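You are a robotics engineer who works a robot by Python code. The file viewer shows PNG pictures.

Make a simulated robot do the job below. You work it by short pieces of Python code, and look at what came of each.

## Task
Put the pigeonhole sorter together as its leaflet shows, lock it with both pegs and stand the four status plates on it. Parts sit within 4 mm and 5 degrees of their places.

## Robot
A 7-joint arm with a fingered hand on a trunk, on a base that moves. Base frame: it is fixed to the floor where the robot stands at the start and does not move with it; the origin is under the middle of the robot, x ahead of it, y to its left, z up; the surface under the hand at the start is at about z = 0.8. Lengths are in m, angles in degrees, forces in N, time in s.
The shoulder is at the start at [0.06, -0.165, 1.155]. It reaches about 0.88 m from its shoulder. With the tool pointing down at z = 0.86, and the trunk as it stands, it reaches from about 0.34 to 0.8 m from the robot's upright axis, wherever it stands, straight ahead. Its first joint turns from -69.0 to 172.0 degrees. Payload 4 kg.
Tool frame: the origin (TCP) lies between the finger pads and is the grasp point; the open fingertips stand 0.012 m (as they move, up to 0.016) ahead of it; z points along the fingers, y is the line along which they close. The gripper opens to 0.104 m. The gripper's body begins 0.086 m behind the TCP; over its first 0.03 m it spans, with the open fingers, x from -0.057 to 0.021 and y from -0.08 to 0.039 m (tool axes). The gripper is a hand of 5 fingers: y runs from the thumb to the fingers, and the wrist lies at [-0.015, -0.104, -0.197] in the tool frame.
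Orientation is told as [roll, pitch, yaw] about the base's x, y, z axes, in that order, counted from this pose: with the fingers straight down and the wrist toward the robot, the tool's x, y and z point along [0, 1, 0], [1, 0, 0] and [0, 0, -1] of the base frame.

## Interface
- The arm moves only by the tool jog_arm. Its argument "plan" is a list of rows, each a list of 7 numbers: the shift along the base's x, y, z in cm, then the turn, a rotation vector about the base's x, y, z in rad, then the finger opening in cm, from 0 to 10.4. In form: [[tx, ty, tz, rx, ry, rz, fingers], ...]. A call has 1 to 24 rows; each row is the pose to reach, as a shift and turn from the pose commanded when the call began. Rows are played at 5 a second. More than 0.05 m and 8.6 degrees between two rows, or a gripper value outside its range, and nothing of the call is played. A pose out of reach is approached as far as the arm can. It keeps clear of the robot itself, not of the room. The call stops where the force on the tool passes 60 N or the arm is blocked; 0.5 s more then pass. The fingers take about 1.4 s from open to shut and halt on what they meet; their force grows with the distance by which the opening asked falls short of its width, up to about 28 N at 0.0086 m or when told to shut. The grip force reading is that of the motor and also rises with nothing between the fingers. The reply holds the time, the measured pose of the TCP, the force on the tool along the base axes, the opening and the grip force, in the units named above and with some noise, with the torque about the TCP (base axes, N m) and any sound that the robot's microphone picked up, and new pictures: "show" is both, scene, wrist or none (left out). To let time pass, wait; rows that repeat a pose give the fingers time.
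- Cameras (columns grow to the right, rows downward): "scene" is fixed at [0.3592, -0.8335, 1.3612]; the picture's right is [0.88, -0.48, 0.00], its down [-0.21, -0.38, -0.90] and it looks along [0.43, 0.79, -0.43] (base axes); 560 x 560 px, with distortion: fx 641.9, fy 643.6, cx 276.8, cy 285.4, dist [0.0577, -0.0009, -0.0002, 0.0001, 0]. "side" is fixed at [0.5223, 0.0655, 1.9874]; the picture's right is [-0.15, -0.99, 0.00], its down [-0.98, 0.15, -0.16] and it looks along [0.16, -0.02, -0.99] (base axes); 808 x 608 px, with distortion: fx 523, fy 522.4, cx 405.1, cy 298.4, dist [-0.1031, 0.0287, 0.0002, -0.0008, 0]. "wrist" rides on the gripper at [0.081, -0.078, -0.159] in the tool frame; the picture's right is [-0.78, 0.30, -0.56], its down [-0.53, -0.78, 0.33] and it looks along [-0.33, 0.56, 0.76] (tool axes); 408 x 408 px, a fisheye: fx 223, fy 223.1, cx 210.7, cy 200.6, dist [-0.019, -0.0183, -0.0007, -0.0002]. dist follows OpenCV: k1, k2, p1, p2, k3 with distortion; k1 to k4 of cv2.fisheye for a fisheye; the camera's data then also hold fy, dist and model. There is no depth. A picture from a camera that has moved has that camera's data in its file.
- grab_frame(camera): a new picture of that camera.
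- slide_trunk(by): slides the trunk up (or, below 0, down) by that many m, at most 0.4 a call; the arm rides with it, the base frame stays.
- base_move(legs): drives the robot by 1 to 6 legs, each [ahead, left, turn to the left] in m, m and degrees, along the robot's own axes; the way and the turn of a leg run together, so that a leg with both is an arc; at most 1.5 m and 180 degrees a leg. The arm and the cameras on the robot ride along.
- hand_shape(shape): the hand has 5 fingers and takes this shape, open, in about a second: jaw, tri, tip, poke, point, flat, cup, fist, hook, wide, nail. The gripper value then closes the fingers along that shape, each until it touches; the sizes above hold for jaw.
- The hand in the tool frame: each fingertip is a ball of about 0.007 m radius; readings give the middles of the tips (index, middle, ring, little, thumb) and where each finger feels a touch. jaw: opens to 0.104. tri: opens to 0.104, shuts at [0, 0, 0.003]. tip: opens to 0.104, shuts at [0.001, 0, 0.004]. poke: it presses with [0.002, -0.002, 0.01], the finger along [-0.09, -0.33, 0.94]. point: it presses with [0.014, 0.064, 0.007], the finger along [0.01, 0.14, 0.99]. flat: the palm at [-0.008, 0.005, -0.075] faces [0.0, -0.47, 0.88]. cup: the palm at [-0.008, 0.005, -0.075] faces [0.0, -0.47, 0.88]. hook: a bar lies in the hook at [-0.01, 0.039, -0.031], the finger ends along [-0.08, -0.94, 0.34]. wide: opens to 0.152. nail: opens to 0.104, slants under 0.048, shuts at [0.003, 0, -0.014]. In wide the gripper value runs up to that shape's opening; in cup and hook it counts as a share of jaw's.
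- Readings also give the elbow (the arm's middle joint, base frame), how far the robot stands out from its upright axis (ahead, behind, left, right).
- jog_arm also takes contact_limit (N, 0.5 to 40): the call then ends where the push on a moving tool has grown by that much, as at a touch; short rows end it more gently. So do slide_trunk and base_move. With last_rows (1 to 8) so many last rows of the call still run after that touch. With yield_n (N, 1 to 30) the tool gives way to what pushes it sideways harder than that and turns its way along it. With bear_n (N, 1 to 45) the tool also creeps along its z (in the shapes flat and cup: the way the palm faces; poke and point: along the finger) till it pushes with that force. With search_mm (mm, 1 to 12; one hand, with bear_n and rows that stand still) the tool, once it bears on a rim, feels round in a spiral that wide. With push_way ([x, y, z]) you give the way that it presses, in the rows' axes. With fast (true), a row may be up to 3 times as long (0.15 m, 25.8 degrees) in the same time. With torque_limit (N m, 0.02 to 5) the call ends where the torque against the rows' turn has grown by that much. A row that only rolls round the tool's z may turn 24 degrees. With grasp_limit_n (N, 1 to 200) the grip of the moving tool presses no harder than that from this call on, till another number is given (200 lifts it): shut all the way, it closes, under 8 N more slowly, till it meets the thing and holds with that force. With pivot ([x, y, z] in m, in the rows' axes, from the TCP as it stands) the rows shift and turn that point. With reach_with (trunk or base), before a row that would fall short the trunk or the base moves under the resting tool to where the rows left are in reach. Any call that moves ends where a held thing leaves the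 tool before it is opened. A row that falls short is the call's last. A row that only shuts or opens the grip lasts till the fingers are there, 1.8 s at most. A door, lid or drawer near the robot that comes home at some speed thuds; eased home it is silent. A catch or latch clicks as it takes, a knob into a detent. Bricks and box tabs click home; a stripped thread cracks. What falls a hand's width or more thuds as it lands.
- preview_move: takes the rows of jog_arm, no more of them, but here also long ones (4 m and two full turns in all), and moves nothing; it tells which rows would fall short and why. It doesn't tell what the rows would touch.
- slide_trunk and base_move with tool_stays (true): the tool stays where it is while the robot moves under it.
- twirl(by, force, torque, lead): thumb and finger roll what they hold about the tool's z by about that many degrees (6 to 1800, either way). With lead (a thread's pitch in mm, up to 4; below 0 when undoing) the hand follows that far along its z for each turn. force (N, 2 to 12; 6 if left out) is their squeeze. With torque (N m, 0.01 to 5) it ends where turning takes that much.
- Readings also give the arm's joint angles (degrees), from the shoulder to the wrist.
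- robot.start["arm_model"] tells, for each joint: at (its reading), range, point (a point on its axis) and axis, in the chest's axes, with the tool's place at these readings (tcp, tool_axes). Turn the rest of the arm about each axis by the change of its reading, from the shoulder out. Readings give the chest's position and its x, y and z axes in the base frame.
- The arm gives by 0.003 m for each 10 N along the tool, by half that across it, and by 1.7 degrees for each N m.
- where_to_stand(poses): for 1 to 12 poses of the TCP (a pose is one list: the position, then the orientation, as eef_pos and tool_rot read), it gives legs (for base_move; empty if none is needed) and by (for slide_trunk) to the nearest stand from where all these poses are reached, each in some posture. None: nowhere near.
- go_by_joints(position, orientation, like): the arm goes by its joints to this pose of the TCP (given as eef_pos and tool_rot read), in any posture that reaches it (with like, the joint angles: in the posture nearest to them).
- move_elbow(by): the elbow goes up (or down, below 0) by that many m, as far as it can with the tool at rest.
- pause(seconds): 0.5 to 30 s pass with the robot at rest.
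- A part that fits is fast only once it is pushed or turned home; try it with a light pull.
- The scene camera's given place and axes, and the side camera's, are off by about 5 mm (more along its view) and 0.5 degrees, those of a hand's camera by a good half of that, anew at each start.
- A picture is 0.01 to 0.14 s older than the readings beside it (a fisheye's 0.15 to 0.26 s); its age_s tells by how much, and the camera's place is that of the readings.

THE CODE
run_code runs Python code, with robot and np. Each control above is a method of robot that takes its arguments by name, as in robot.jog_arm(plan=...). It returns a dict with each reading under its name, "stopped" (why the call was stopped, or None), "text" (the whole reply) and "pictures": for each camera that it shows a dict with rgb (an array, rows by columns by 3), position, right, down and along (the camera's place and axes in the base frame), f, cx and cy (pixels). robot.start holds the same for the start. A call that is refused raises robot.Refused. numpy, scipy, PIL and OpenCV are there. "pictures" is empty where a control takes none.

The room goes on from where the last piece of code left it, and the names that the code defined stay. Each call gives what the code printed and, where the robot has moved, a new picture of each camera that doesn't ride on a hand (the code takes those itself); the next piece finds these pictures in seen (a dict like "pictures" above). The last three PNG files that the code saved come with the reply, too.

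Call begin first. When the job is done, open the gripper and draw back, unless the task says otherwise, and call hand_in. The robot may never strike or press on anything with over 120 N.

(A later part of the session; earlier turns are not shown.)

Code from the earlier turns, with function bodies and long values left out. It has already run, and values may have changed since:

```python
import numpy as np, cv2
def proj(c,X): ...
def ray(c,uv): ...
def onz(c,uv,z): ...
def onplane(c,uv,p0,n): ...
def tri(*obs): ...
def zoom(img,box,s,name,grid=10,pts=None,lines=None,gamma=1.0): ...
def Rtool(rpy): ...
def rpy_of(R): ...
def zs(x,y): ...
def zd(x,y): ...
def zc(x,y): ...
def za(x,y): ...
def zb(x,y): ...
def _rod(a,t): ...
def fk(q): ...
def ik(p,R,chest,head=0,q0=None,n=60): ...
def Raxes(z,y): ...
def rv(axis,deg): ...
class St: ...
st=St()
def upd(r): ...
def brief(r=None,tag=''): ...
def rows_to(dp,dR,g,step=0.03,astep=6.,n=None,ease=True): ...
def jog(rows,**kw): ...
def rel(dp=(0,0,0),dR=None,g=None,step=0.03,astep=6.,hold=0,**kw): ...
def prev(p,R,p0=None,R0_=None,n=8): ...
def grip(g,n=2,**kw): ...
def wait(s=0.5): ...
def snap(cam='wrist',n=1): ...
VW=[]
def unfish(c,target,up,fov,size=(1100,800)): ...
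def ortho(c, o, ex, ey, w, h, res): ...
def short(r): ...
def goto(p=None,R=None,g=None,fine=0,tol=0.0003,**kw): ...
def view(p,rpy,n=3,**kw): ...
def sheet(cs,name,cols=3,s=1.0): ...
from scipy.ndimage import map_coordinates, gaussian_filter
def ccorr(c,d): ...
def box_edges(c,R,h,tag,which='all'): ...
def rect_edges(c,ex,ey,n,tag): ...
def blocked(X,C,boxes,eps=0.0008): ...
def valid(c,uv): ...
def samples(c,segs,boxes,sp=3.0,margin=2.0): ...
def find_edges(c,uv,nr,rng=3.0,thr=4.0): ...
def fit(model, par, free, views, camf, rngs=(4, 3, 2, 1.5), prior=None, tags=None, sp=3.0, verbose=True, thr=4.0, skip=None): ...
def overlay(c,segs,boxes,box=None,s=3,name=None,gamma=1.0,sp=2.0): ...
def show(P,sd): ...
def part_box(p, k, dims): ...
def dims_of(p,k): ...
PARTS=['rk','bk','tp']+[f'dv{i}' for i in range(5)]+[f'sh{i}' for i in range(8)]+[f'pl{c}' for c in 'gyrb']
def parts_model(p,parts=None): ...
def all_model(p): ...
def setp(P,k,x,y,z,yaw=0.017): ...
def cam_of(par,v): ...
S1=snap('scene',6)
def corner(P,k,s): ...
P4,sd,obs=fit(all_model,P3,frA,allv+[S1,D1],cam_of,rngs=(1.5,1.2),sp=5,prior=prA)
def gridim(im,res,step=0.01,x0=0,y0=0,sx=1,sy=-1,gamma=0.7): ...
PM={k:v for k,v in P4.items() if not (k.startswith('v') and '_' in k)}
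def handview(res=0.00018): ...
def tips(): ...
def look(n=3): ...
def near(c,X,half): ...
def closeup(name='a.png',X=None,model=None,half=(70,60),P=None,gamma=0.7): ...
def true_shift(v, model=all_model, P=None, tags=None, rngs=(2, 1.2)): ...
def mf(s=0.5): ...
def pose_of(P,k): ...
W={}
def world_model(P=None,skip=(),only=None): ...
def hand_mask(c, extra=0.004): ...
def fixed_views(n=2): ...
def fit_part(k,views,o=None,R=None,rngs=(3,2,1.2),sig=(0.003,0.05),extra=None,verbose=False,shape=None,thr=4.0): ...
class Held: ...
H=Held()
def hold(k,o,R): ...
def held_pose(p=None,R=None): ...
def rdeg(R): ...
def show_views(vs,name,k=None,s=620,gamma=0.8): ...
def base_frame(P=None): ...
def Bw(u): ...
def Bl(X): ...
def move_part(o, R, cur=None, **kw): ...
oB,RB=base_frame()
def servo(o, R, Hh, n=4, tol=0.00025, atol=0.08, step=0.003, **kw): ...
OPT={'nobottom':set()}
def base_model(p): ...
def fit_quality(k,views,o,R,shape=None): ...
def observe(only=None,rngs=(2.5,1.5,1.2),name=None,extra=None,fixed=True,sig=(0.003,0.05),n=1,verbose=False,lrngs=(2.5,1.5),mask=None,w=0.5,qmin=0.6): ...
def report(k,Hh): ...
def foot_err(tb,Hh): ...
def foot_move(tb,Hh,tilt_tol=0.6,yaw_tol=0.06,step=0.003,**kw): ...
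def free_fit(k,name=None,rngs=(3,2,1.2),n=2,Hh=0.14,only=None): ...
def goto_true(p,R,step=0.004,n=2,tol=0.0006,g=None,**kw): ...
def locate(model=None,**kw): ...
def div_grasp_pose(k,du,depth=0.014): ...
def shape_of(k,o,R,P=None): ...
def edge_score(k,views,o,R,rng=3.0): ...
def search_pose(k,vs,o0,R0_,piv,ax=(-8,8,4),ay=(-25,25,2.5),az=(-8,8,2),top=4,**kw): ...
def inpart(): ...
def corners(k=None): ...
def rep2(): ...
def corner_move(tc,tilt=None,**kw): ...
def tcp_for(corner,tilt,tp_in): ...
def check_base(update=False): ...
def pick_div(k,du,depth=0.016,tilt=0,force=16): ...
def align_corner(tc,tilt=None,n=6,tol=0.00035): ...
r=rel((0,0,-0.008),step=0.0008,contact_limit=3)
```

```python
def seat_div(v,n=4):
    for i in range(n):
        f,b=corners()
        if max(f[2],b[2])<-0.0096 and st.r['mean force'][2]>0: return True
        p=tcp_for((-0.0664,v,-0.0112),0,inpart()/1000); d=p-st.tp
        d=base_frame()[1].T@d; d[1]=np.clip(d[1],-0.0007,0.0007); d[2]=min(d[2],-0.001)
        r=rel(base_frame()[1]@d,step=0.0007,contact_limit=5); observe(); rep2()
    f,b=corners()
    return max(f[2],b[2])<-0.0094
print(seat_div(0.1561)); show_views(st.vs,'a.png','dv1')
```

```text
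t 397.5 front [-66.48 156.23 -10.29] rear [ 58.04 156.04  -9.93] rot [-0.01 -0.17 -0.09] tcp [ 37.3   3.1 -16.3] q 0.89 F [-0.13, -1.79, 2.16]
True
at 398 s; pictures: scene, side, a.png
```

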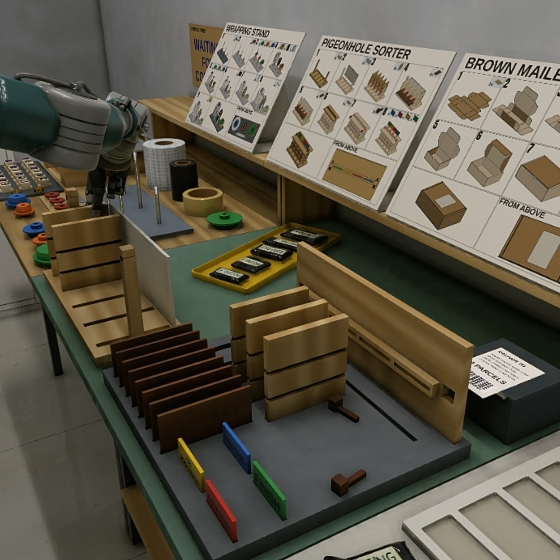

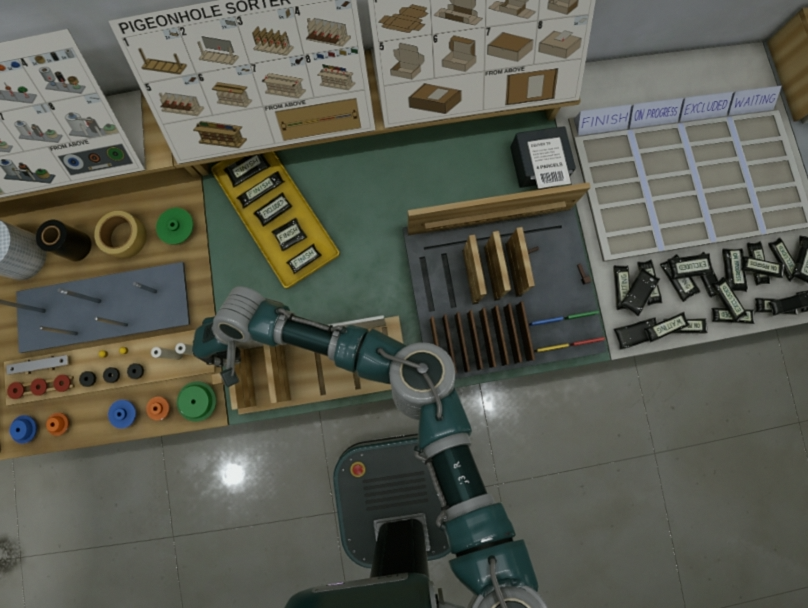

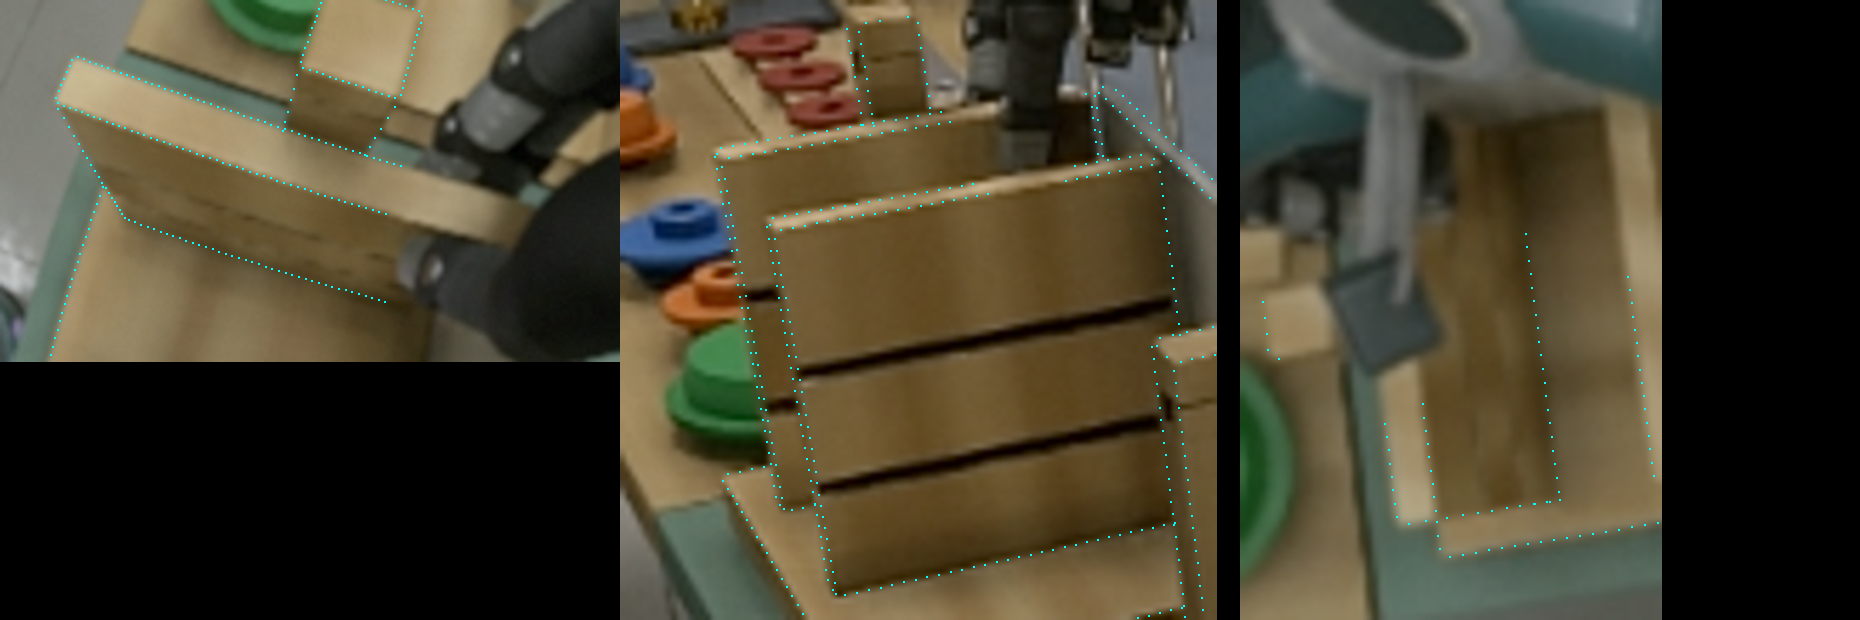

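```python
def release_up(k,g=2.6):
    grip(g); rel((0,0,0.05),step=0.008); rel((0,0,0.05),step=0.02); H.k=None; free_fit(k)
release_up('dv1')
def carry_div(k,v,dv=0.0):
    rel((0,0,0.009),step=0.0015); rel((0,0,0.02),step=0.003); observe(rngs=(4,2.5,1.2)); rep2()
    assert st.q>0.5
    rel((0,0,0.18),step=0.014); observe(rngs=(4,2.5,1.2)); rep2()
    corner_move((-0.069,v+dv,0.185),tilt=-1.0,step=0.016); observe(rngs=(4,2.5,1.2)); rep2(); print(st.r['joint angles'],st.r['elbow'])
    assert st.q>0.5
    corner_move((-0.068,v+dv,0.07),tilt=-1.0,step=0.01); observe(rngs=(4,2.5,1.2)); rep2()
    assert st.q>0.5
    r=corner_move((-0.066,v+dv,0.015),tilt=-1.5,step=0.004,contact_limit=3); observe(); rep2(); assert not r['stopped']
pick_div('dv2',0.0,force=12)
carry_div('dv2',0.0)
print(align_corner((-0.0658,0.0,0.003),tilt=-1.5)); show_views(st.vs,'a.png','dv2')
```

```text
dv1 top [ -4.6 155.7 130.2] foot [ -4.2 156.7  -9.8] rot [ 0.39 -0.17  0.15] q 0.81
[74.3, 48.8, -70.1, 62.3, 113.2, -85.8, -80.9] [0.4314, -0.2593, 1.2495]
at [-0.4 -0.5 -0.4] None
 p [0.7366, -0.1148, 0.9342] rot [0.1, -0.1, 91.5] F [0.0, 0.1, 0.1] M [0.0, -0.02, 0.02] w 0.0081 gf 11.8 | mean force: [-0.13, 0.23, 0.04] ; touch: [[0.0075, 0.0048, 0.0034], [-0.0095, 0.0051, 0.0038], -, -, [-0.0007, -0.0063, 0.0027]] ; joints allow a turn about the tool's z of: [260.0, -40.0]
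t 420.6 front [  77.7  -367.78   16.98] rear [ 202.21 -369.73   16.88] rot [-0.22  0.05 -0.9 ] tcp [ -0.6   0.9 -16.7] q 0.89 F [-0.22, -0.17, -1.56]
t 424.2 front [  76.06 -370.55  198.76] rear [ 200.58 -369.87  197.77] rot [-0.41  0.46  0.31] tcp [  0.    0.9 -16.6] q 0.8 F [0.25, -0.47, -1.43]
t 430.8 front [-71.09   2.05 185.31] rear [ 53.4   -0.64 184.71] rot [-0.38  0.28 -1.24] tcp [ -0.7   0.3 -14.7] q 0.66 F [0.29, 0.13, -1.19]
[85.8, 28.3, -79.8, 108.0, 95.8, -61.9, -13.4] [0.5101, -0.1591, 1.2815]
t 434.0 front [-66.08  -0.04  69.02] rear [58.36 -1.72 73.2 ] rot [-0.41 -1.92 -0.78] tcp [ -0.6   0.8 -16. ] q 0.7 F [-0.02, 0.06, -1.4]
t 437.7 front [-64.34  -3.06  14.29] rear [60.13 -1.59 17.49] rot [-0.58 -1.47  0.67] tcp [ -0.8   0.9 -15.8] q 0.6 F [-0.09, 0.16, -1.55]
t 440.0 front [-65.77  -0.52   3.48] rear [58.67 -0.18  7.95] rot [-0.36 -2.06  0.15] tcp [ -1.    1.4 -15.8] q 0.68 F [-0.14, 0.45, -1.57]
t 441.4 front [-67.5    3.44   3.55] rear [56.87  9.01  6.22] rot [ 3.17 -1.16  2.59] tcp [ -1.    1.4 -16.5] q 0.76 F [0.25, -0.17, -1.45]
t 442.6 front [-66.44  -1.36   3.57] rear [58.07 -1.51  5.42] rot [-0.69 -0.85 -0.07] tcp [ -0.8   1.7 -16.4] q 0.71 F [0.26, -0.07, -1.04]
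t 443.9 front [-66.54  -1.01   3.44] rear [57.95 -0.87  6.38] rot [-0.26 -1.35  0.06] tcp [ -0.9   1.7 -16.4] q 0.7 F [0.16, -0.27, -1.31]
t 444.8 front [-65.48   0.75   2.68] rear [58.99 -0.9   6.07] rot [-0.06 -1.56 -0.76] tcp [ -0.7   1.8 -16.5] q 0.7 F [0.25, -0.01, -1.52]
t 445.8 front [-66.14   0.36   2.91] rear [58.34 -0.46  6.27] rot [-0.03 -1.55 -0.38] tcp [ -0.7   1.8 -16.5] q 0.71 F [0.06, 0.56, -1.19]
False
at 446 s; pictures: scene, side, a.png
```

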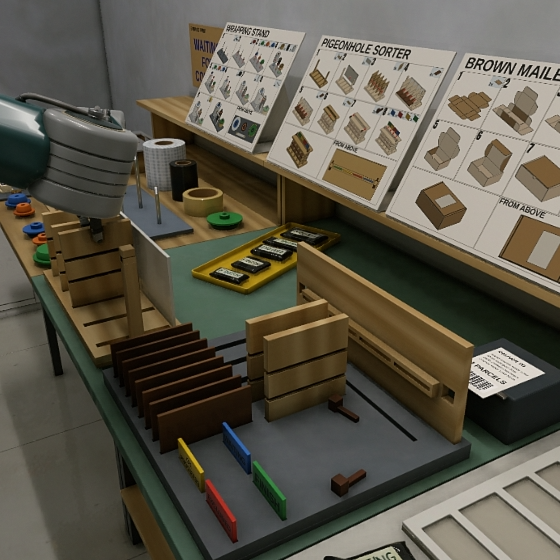

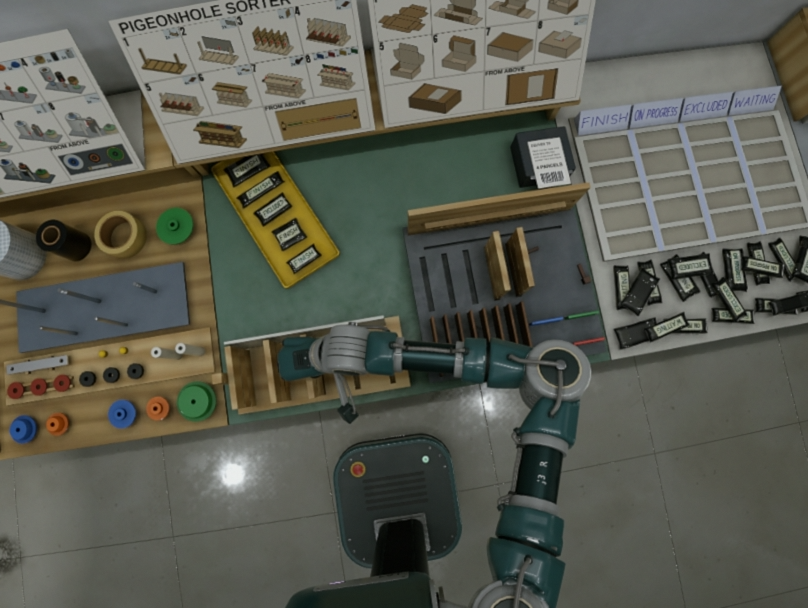

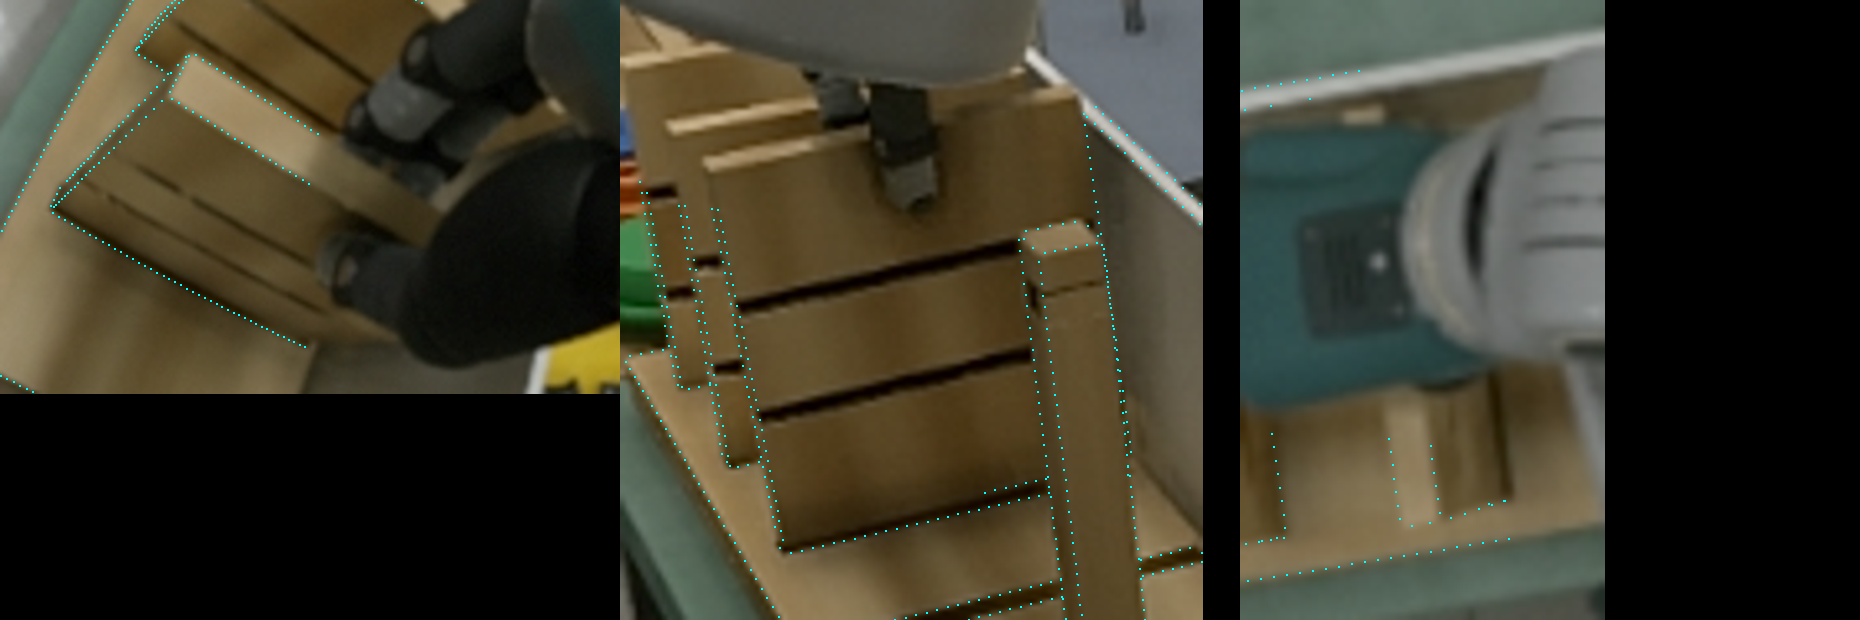

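```python
def insert_div(v,tries=4):
    for t in range(tries):
        r=rel((0,0,-0.008),step=0.0008,contact_limit=3); observe(); rep2(); f,b=corners()
        if f[2]<-0.002: return seat_div(v)
        print('on the rim, again'); rel((0,0,0.004),step=0.002); observe()
        align_corner((-0.0658,v,0.003),tilt=-1.5,tol=0.0004)
    return False
ok=insert_div(0.0); print(ok); show_views(st.vs,'a.png','dv2')
if ok: release_up('dv2')
```

```text
t 448.2 front [-67.62   1.59   1.84] rear [56.9   0.79  3.02] rot [ 0.41 -0.54 -0.36] tcp [ -0.8   1.8 -16.5] q 0.7 F [0.5, -0.06, -0.07]
on the rim, again
t 450.5 front [-65.96  -1.48   2.99] rear [58.54 -0.17  5.28] rot [-0.47 -1.06  0.6 ] tcp [ -0.5   1.5 -16.6] q 0.68 F [0.27, 0.41, -1.08]
t 451.7 front [-67.23   0.4    2.85] rear [57.26  0.36  5.86] rot [ 0.08 -1.38 -0.01] tcp [ -0.6   1.4 -16.4] q 0.67 F [-0.29, -0.32, -1.35]
t 452.9 front [-65.22  -1.36   3.27] rear [59.26 -1.01  6.63] rot [-0.44 -1.55  0.16] tcp [ -0.5   1.4 -16.3] q 0.64 F [-0.27, -0.05, -1.48]
t 453.9 front [-65.44  -0.1    3.99] rear [59.03  1.    7.45] rot [ 0.14 -1.59  0.51] tcp [ -0.5   1.3 -16.9] q 0.69 F [0.0, -0.04, -1.57]
t 454.9 front [-66.18   0.86   1.85] rear [58.28 -0.08  5.56] rot [ 0.2  -1.71 -0.43] tcp [ -0.6   1.4 -16.5] q 0.69 F [0.17, -0.28, -1.17]
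t 455.9 front [-65.72  -1.43   2.72] rear [58.77 -2.4   5.44] rot [-0.72 -1.25 -0.46] tcp [ -0.5   1.7 -16.5] q 0.64 F [-0.07, -0.12, -1.04]
t 458.3 front [-67.8    0.56   1.93] rear [56.71 -1.01  2.44] rot [-0.23 -0.23 -0.72] tcp [ -0.6   1.4 -16.5] q 0.68 F [-0.12, -0.22, -0.1]
on the rim, again
t 460.6 front [-64.74  -1.84   2.69] rear [59.71 -2.92  7.  ] rot [-1.02 -1.98 -0.51] tcp [ -0.5   1.1 -16.3] q 0.69 F [-0.07, 0.14, -1.5]
t 461.7 front [-63.52  -1.92   2.38] rear [60.74 -7.54  8.28] rot [-2.08 -2.67 -2.63] tcp [ -0.1   1.3 -17. ] q 0.62 F [0.13, -0.17, -1.34]
t 462.9 front [-65.08  -0.69   1.85] rear [59.38 -0.2   6.02] rot [-0.2  -1.92  0.22] tcp [  0.    0.6 -16.2] q 0.68 F [-0.29, 0.0, -1.29]
t 464.2 front [-67.67   0.33   4.17] rear [56.84 -0.05  6.06] rot [ 0.15 -0.87 -0.18] tcp [ -0.3   0.8 -16.2] q 0.7 F [0.0, 0.29, -1.01]
t 465.4 front [-66.29  -1.55   3.59] rear [58.18  1.27  5.82] rot [-0.11 -1.03  1.3 ] tcp [ -0.4   0.6 -16. ] q 0.73 F [-0.04, -0.09, -1.5]
t 466.8 front [-64.47   1.07   2.06] rear [59.99  1.46  6.12] rot [ 0.43 -1.87  0.19] tcp [ -0.6   0.2 -15.9] q 0.69 F [-0.18, -0.26, -1.49]
t 469.2 front [-67.49   0.65   1.36] rear [57.03  1.6   2.23] rot [ 0.37 -0.4   0.44] tcp [ -0.7   0.8 -16. ] q 0.68 F [0.96, 0.14, 0.15]
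on the rim, again
t 471.7 front [-65.83   0.41   3.8 ] rear [58.54 -4.37  7.79] rot [-0.39 -1.83 -2.21] tcp [ -0.3   0.1 -15.7] q 0.65 F [0.43, 0.02, -1.29]
t 473.1 front [-65.68  -1.07   3.14] rear [58.81 -0.8   6.12] rot [-0.47 -1.37  0.12] tcp [ -0.3   0.6 -15.8] q 0.71 F [0.42, 0.08, -1.28]
t 474.1 front [-66.33  -1.42   2.47] rear [58.16 -1.33  5.39] rot [-0.59 -1.35  0.04] tcp [ -0.2   0.7 -15.8] q 0.73 F [0.25, 0.12, -1.33]
t 475.2 front [-65.74   0.78   2.93] rear [58.73  0.77  6.66] rot [ 0.41 -1.72  0.  ] tcp [ -0.3   0.7 -16.1] q 0.67 F [0.02, -0.23, -1.51]
t 476.5 front [-66.26   0.63   2.79] rear [58.23  0.77  5.9 ] rot [ 0.13 -1.43  0.07] tcp [ -0.3   0.6 -16.1] q 0.7 F [0.1, -0.08, -1.35]
t 477.5 front [-66.09  -0.64   3.12] rear [58.4  -0.29  6.03] rot [-0.05 -1.34  0.16] tcp [ -0.2   0.6 -15.9] q 0.68 F [0.0, -0.2, -1.39]
t 481.0 front [-64.06   4.65  -4.17] rear [60.37  5.53  0.5 ] rot [ 1.93 -2.14  0.44] tcp [ -0.5  -0.5 -15.8] q 0.52 F [-0.13, -0.34, -0.51]
t 483.2 front [-62.77  10.57  -4.58] rear [61.61 10.97  1.38] rot [ 4.28 -2.73  0.29] tcp [ -0.6  -1.  -16. ] q 0.57 F [-1.01, -0.11, 0.95]
t 485.6 front [-62.29  12.29  -5.11] rear [62.05 11.98  1.71] rot [ 4.83 -3.14 -0.01] tcp [ -0.6  -1.1 -15.9] q 0.64 F [-0.85, 0.19, -0.36]
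t 487.7 front [-62.79  10.89  -4.48] rear [61.57 11.76  1.76] rot [ 4.63 -2.86  0.51] tcp [ -0.6  -0.8 -16.3] q 0.6 F [-1.69, 0.03, 1.84]
t 489.9 front [-62.3   13.11  -4.6 ] rear [62.05 13.67  2.04] rot [ 5.52 -3.04  0.4 ] tcp [ -0.7  -1.  -16.2] q 0.61 F [-1.31, 0.23, 1.1]
False
at 490 s; pictures: scene, side, a.png
```

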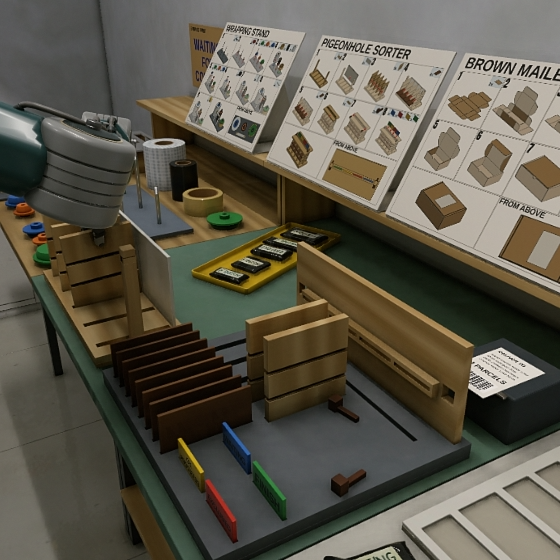

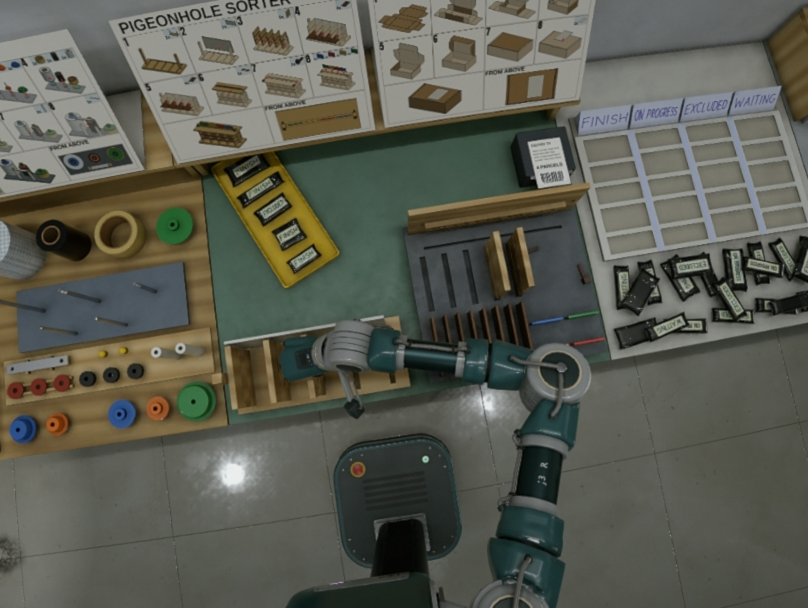

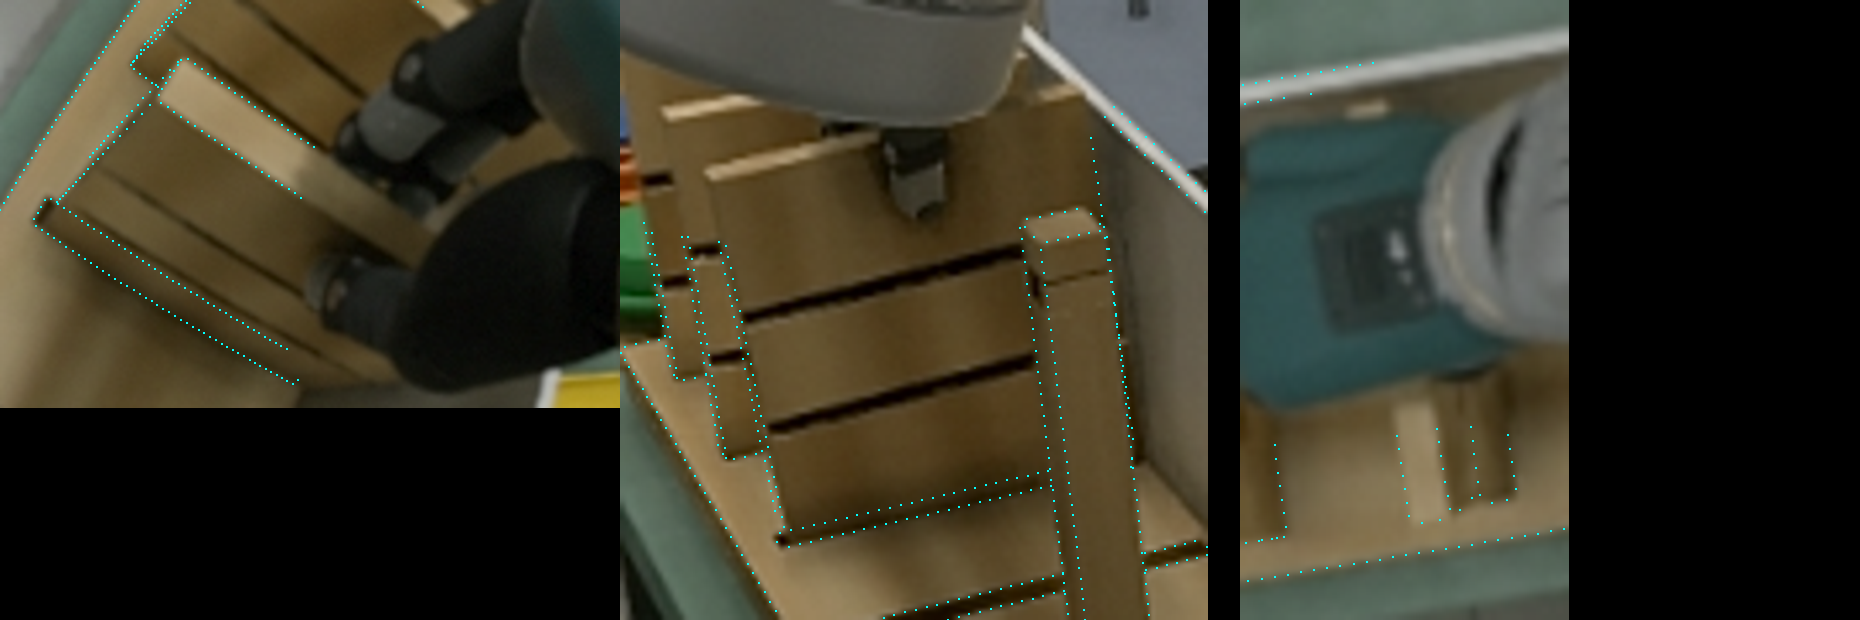

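```python
src=open('lib3.py').read()
def find_ridges(c,uv,nr,rng=3.0,thr=2.0):
    img=c['rgb'].astype(np.float32).mean(2); tg=np.c_[nr[:,1],-nr[:,0]]
    s=np.arange(-rng-2.5,rng+2.51,0.25); prof=0
    for a in (-2.4,-1.2,0,1.2,2.4):
        Pp=uv[:,None,:]+s[None,:,None]*nr[:,None,:]+a*tg[:,None,:]
        prof=prof+cv2.remap(img,Pp[...,0].astype(np.float32),Pp[...,1].astype(np.float32),cv2.INTER_CUBIC)/5
    prof=gaussian_filter(prof,(0,1.5),mode='nearest')
    g=(prof[:,16:]+prof[:,:-16])/2-prof[:,8:-8]; s=s[8:-8]
    lm=np.zeros_like(g,bool); lm[:,1:-1]=(g[:,1:-1]>=g[:,:-2])&(g[:,1:-1]>g[:,2:]); lm&=(np.abs(s)<=rng)[None]
    sc=np.where(lm,g*np.exp(-0.5*(s/(0.7*rng))**2)[None],0); j=np.clip(sc.argmax(1),1,len(s)-2); ii=np.arange(len(j))
    a,b,d=g[ii,j-1],g[ii,j],g[ii,j+1]; off=s[j]+0.25*np.clip(0.5*(a-d)/np.minimum(a-2*b+d,-1e-6),-1,1)
    return off,b,(sc[ii,j]>0)&(b>thr)
def find_any(c,uv,nr,I,segs,rng,thr):
    off,g,ok=find_edges(c,uv,nr,rng,thr); k=np.array([segs[i][4].endswith('#') for i in I],bool)
    if k.any(): off[k],g[k],ok[k]=find_ridges(c,uv[k],nr[k],rng)
    return off,g,ok
src2=src[src.index('def samples'):src.index('def find_edges')].replace("        t=np.linspace(0,1,9)","        if '@' in tag and not tag.split('@')[1].startswith(c['cam']): continue\n        t=np.linspace(0,1,9)")
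src2+=src[src.index('def fit('):src.index('def overlay')].replace('find_edges(c,uv,nr,rng,thr)','find_any(c,uv,nr,I,segs,rng,thr)')
exec(src2)
s5=open('lib5.py').read(); exec(s5[s5.index('def hand_mask'):s5.index('def fixed_views')].replace('(wr,el,0.05),(el,el,0.08)','(wr,el,0.045),(el,el,0.058)').replace('0.065)','0.055)').replace('extra=0.004','extra=0.002'))
def fit_quality(k,views,o,R,shape=None):
    shape=shape or shape_of
    s,b=shape(k,o,R,PM); _,occ=world_model(skip=(k,)); tot=0;good=0
    for v in views:
        c=cam_of(PM,v); I,T,uv,nr=samples(c,s,b+occ,3.0)
        if len(I)==0: continue
        off,g,ok=find_any(c,uv,nr,I,s,1.2,4.0); tot+=len(I); good+=(ok&(np.abs(off)<0.5)).sum()
    return good/max(tot,1)
PM.update(dr1=0.0495,dr2=0.091)
def shape_of(k,o,R,P=None):
    P=P or PM
    h=np.array(dims_of(P,k))/2; c=o-R[:,2]*h[2]
    segs=box_edges(c,R,h,k,'t' if k=='rk' else ('tv' if k in OPT['nobottom'] else 'tvb')); boxes=[(c,R,h)]
    if k.startswith('dv'):
        for s in (-1,1):
            for z,tag in (('dg1a','@scene'),('dg2a','@scene'),('dr1','@wrist#'),('dr2','@wrist#')):
                m=o+s*h[1]*R[:,1]-P[z]*R[:,2]; segs.append((m-R[:,0]*(h[0]-.003),m+R[:,0]*(h[0]-.003),s*R[:,1],s*R[:,1],k+tag))
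    return segs,boxes
# calibrate these lines on the early views of the rack
W0={k:pose_of(PM,k) for k in PARTS}
def m0(P):
    S=[];B=[]
    for k,(o,R) in W0.items():
        s,b=shape_of(k,o,R,P); S+=[x for x in s if '@' in x[4]]; B+=b
    return S,B
Q,sd,_=fit(m0,{**P4,**{k:PM[k] for k in ('dr1','dr2','dg1a','dg2a')}},['dr1','dr2','dg1a','dg2a'],[VW[i] for i in (14,16,17,18,19,20,21,22,23,24)]+[S1],cam_of,rngs=(2,1.2)); show(Q,sd)
PM.update({k:Q[k] for k in sd})
o,R=W['dv2']; Rn=RB@rv((0,1,0),-3); hold('dv2',o,Rn)
observe(rngs=(4,2.5,1.5,1.2),name='a.png',w=0,verbose=True,n=2); rep2(); print(st.sd)
```

```text
med|res| per view [(35, 0.09), (18, 0.32), (58, 0.25), (57, 0.14), (91, 0.15), (84, 0.25), (91, 0.2), (6, 0.5), (42, 0.22), (16, 0.71), (68, 0.04)]
dr1=49.28(0.30) dr2=90.13(0.97) dg1a=47.05(0.30) dg2a=88.04(0.32)
med|res| per view [(108, 0.09), (134, 0.1), (13, 0.2)]
t 489.9 front [-62.11  -0.73  -4.66] rear [62.22 -0.39  2.21] rot [ 0.01 -3.16  0.16] tcp [ -0.6   1.1 -16.8] q 0.78 F [-1.31, 0.23, 1.1]
{'qx': np.float64(0.0002973571846481475), 'qy': np.float64(0.0004109062194544463), 'qz': np.float64(0.0003183430181902267), 'qa': np.float64(0.004188812787938301), 'qb': np.float64(0.004451114789723352), 'qc': np.float64(0.007108577511069653)}
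at 490 s; pictures: a.png
```

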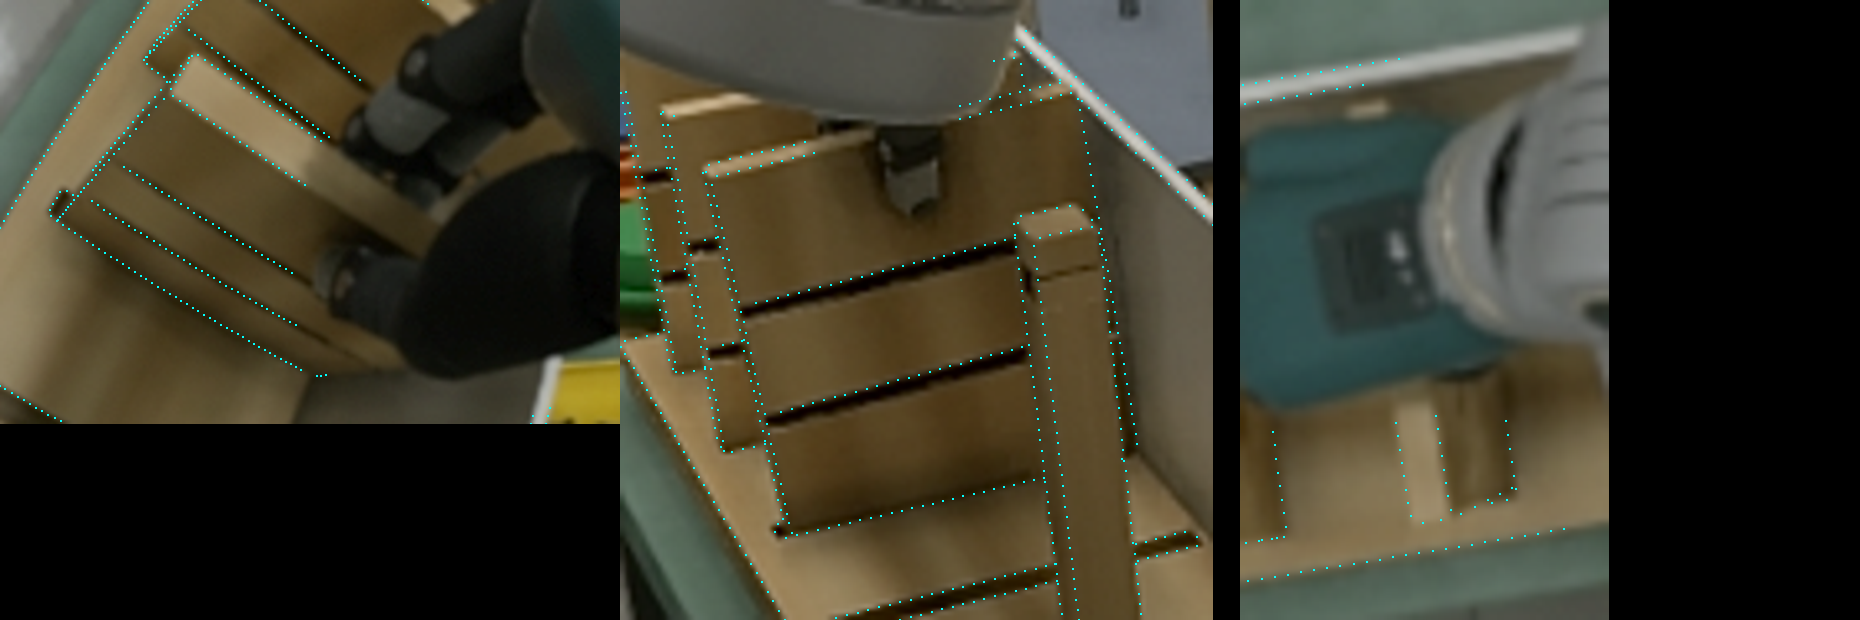

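```python
Hd=0.1418; PM['dH']=Hd
rel((0,0,0.002),step=0.001); observe(); rep2()
for i in range(4):
    f,b=corners(); d=np.array([-0.0664-f[0],np.clip(0.0-(f[1]+b[1])/2,-0.0005,0.0005),0])
    if d[0]>-0.0005: break
    rel(base_frame()[1]@d,step=0.001,hold=1); observe(); rep2()
def seat_div(v,n=5):
    for i in range(n):
        f,b=corners()
        if max(f[2],b[2])<-0.0112 and st.r['mean force'][2]>0: return True
        tl=rdeg(base_frame()[1].T@W[H.k][1])[1]; tl=min(0,tl+2.0)
        p=tcp_for((-0.0668,v,-0.0128),tl,inpart()/1000); d=p-st.tp
        d=base_frame()[1].T@d; d[1]=np.clip(d[1],-0.0007,0.0007); d[2]=min(d[2],-0.001)
        r=rel(base_frame()[1]@d,step=0.0007,contact_limit=5); observe(); rep2()
    f,b=corners()
    return max(f[2],b[2])<-0.011
ok=seat_div(0.0); print(ok); show_views(st.vs,'a.png','dv2')
```

```text
t 491.2 front [-62.03  -0.65  -5.81] rear [62.34 -0.06  0.5 ] rot [ 0.09 -2.9   0.27] tcp [ -0.8   1.1 -16.5] q 0.77 F [-0.12, 0.16, -1.35]
t 493.1 front [-64.91  -0.82  -6.55] rear [59.37  0.46  1.22] rot [-0.38 -3.58  0.58] tcp [ -0.4   1.2 -16. ] q 0.73 F [0.07, 0.25, -1.52]
t 494.3 front [-65.55  -0.81  -6.5 ] rear [58.62  0.58  2.75] rot [-0.51 -4.26  0.62] tcp [ -0.1   1.2 -16.1] q 0.76 F [0.21, -0.16, -1.23]
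t 495.4 front [-66.12  -0.77  -7.3 ] rear [58.03  0.4   2.25] rot [-0.55 -4.4   0.52] tcp [  0.3   1.2 -16. ] q 0.79 F [0.22, -0.23, -0.39]
t 498.8 front [-66.17  -0.44 -11.94] rear [58.25 -0.18 -7.  ] rot [ 0.14 -2.27  0.12] tcp [ -0.5   1.3 -16.3] q 0.81 F [0.76, 0.02, 0.26]
t 500.9 front [-66.54  -0.51 -11.93] rear [ 57.97  -0.23 -10.44] rot [-0.36 -0.68  0.13] tcp [ -0.7   1.3 -16.4] q 0.8 F [1.17, 0.07, 1.03]
t 502.4 front [-66.64  -0.5  -11.98] rear [ 57.88  -0.2  -11.67] rot [-0.32 -0.14  0.13] tcp [ -0.7   1.2 -16.6] q 0.79 F [0.57, -0.42, 4.9]
True
at 502 s; pictures: scene, side, a.png
```

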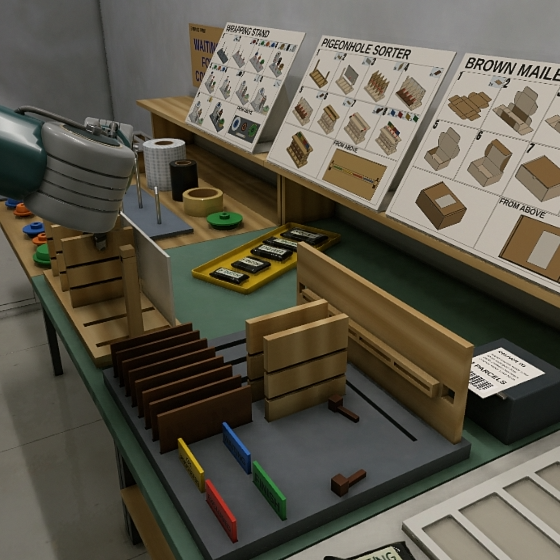

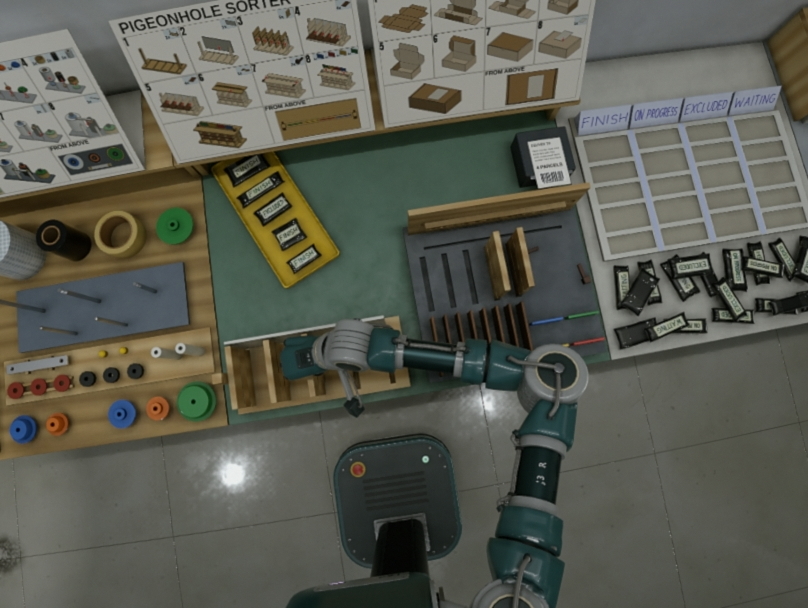

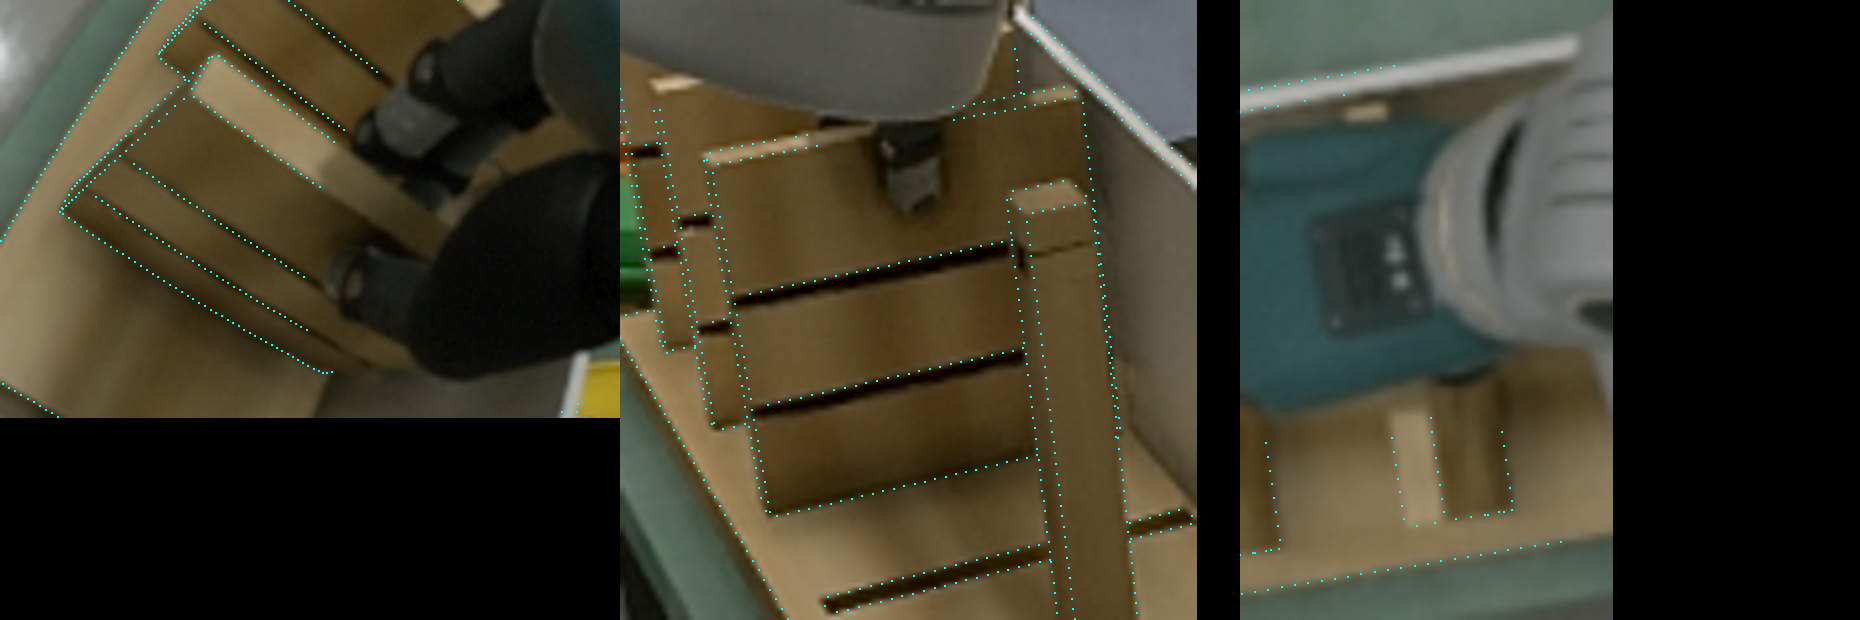

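```python
release_up('dv2')
def align_corner(tc,tilt=-4.0,n=8,tol=0.00045):
    tc=np.array(tc); RB=base_frame()[1]
    for i in range(n):
        f,b=corners(); a=rdeg(RB.T@W[H.k][1])
        if abs(a[0])>1.0 or abs(a[2])>0.7 or abs(a[1]-tilt)>1.2: corner_move(tc,tilt=tilt,step=0.002,hold=1)
        else: rel(RB@((tc-f)*np.array([1,0.85,1])),step=0.002,hold=1)
        observe(); rep2(); f,b=corners()
        if abs(f[1]-tc[1])<tol and abs(f[0]-tc[0])<0.001 and abs(b[1]-tc[1])<0.0016 and f[2]<0.005: return True
    return False
def insert_div(v,tries=4,tilt=-4.0,u0=-0.0648):
    RB=base_frame()[1]
    for t in range(tries):
        align_corner((u0,v,0.003),tilt=tilt)
        f,b=corners()
        r=rel((0,0,-f[2]-0.0045),step=0.0008,contact_limit=3); observe(); rep2(); f,b=corners()
        if f[2]<-0.002:
            for i in range(4):
                f,b=corners(); d=np.array([-0.0662-f[0],0,0.001 if b[2]<0.001 and b[0]>0.0588 else 0])
                if d[0]>-0.0005: break
                rel(RB@d,step=0.001,hold=1); observe(); rep2()
            return seat_div(v)
        print('on the rim, again'); rel((0,0,0.004),step=0.002); observe()
    return False
pick_div('dv3',0.0,force=10)
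carry_div('dv3',-0.078)
ok=insert_div(-0.07804); print(ok); show_views(st.vs,'a.png','dv3')
```

```text
dv2 top [ -4.7   0.  130. ] foot [ -4.6  -0.4 -10. ] rot [-0.18 -0.05  0.25] q 0.82
[76.2, 50.0, -70.0, 55.0, 114.3, -90.6, -87.3] [0.431, -0.2634, 1.2484]
at [-1.8 -0.5 -0.4] None
 p [0.7356, -0.162, 0.9341] rot [-0.1, 0.0, 91.4] F [0.0, 0.5, 0.0] M [-0.01, -0.01, 0.02] w 0.006 gf 9.8 | mean force: [-0.22, 0.08, 0.31] ; touch: [[0.0079, 0.0058, 0.0043], [-0.0093, 0.0064, 0.0044], -, -, [0.0001, -0.0058, 0.0033]] ; joints allow a turn about the tool's z of: [250.0, -20.0]
t 524.0 front [  77.48 -418.11   16.35] rear [ 201.98 -420.5    15.16] rot [-0.89  0.55 -1.09] tcp [ -2.    0.2 -16.6] q 0.87 F [0.18, 0.14, -1.0]
t 527.5 front [  77.   -418.39  197.86] rear [ 201.5  -416.79  196.27] rot [-0.28  0.73  0.74] tcp [ -2.   -0.3 -16. ] q 0.76 F [0.12, 0.23, -1.57]
t 533.9 front [-70.46 -73.12 184.7 ] rear [ 54.03 -75.8  185.56] rot [ 0.94 -0.4  -1.23] tcp [ -1.    0.8 -16.8] q 0.74 F [-0.06, -0.4, -1.29]
[86.9, 41.1, -78.8, 113.3, 102.5, -63.3, -20.5] [0.4729, -0.2221, 1.2767]
t 537.2 front [-67.71 -76.3   68.59] rear [ 56.66 -81.88  71.43] rot [ 0.38 -1.31 -2.56] tcp [ -1.6   0.7 -16.4] q 0.81 F [-0.08, 0.14, -1.58]
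t 541.0 front [-66.83 -79.93  14.51] rear [ 57.63 -76.81  17.12] rot [-0.01 -1.2   1.44] tcp [ -1.9   0.8 -16.4] q 0.83 F [-0.04, 0.4, -0.88]
t 542.9 front [-64.72 -78.66   3.65] rear [ 59.52 -77.59  11.9 ] rot [-0.19 -3.8   0.49] tcp [ -2.1   0.7 -16.3] q 0.79 F [-0.21, -0.02, -1.6]
t 544.3 front [-66.37 -81.31   4.04] rear [ 57.96 -79.77  10.82] rot [-1.42 -3.13  0.67] tcp [ -1.7   0.5 -16.5] q 0.82 F [0.09, 0.06, -1.4]
t 545.5 front [-65.41 -77.78   3.17] rear [ 58.84 -78.14  11.41] rot [-0.11 -3.79 -0.17] tcp [ -1.7   0.6 -16.6] q 0.8 F [0.02, 0.46, -1.68]
t 548.5 front [-64.79 -78.01  -4.75] rear [ 59.38 -79.19   4.48] rot [-0.29 -4.25 -0.56] tcp [ -1.6   0.4 -16.6] q 0.78 F [-0.35, 0.03, -1.45]
t 549.7 front [-65.18 -78.09  -4.52] rear [ 58.99 -79.38   4.79] rot [-0.29 -4.29 -0.61] tcp [ -1.6   0.4 -16.6] q 0.81 F [0.28, -0.26, -1.33]
t 550.9 front [-66.43 -77.98  -5.46] rear [ 57.72 -79.09   4.14] rot [-0.38 -4.42 -0.52] tcp [ -1.6   0.4 -16.5] q 0.79 F [0.01, 0.16, -0.78]
t 554.7 front [-66.21 -77.9  -11.87] rear [ 58.19 -78.87  -6.49] rot [-0.03 -2.48 -0.44] tcp [ -1.7   0.5 -16.7] q 0.8 F [0.45, 0.5, -0.2]
t 557.0 front [-66.81 -78.06 -11.83] rear [ 57.72 -78.65 -11.59] rot [-0.17 -0.11 -0.27] tcp [ -2.1   0.4 -17.1] q 0.78 F [1.38, 0.26, 2.13]
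True
at 557 s; pictures: scene, side, a.png
```

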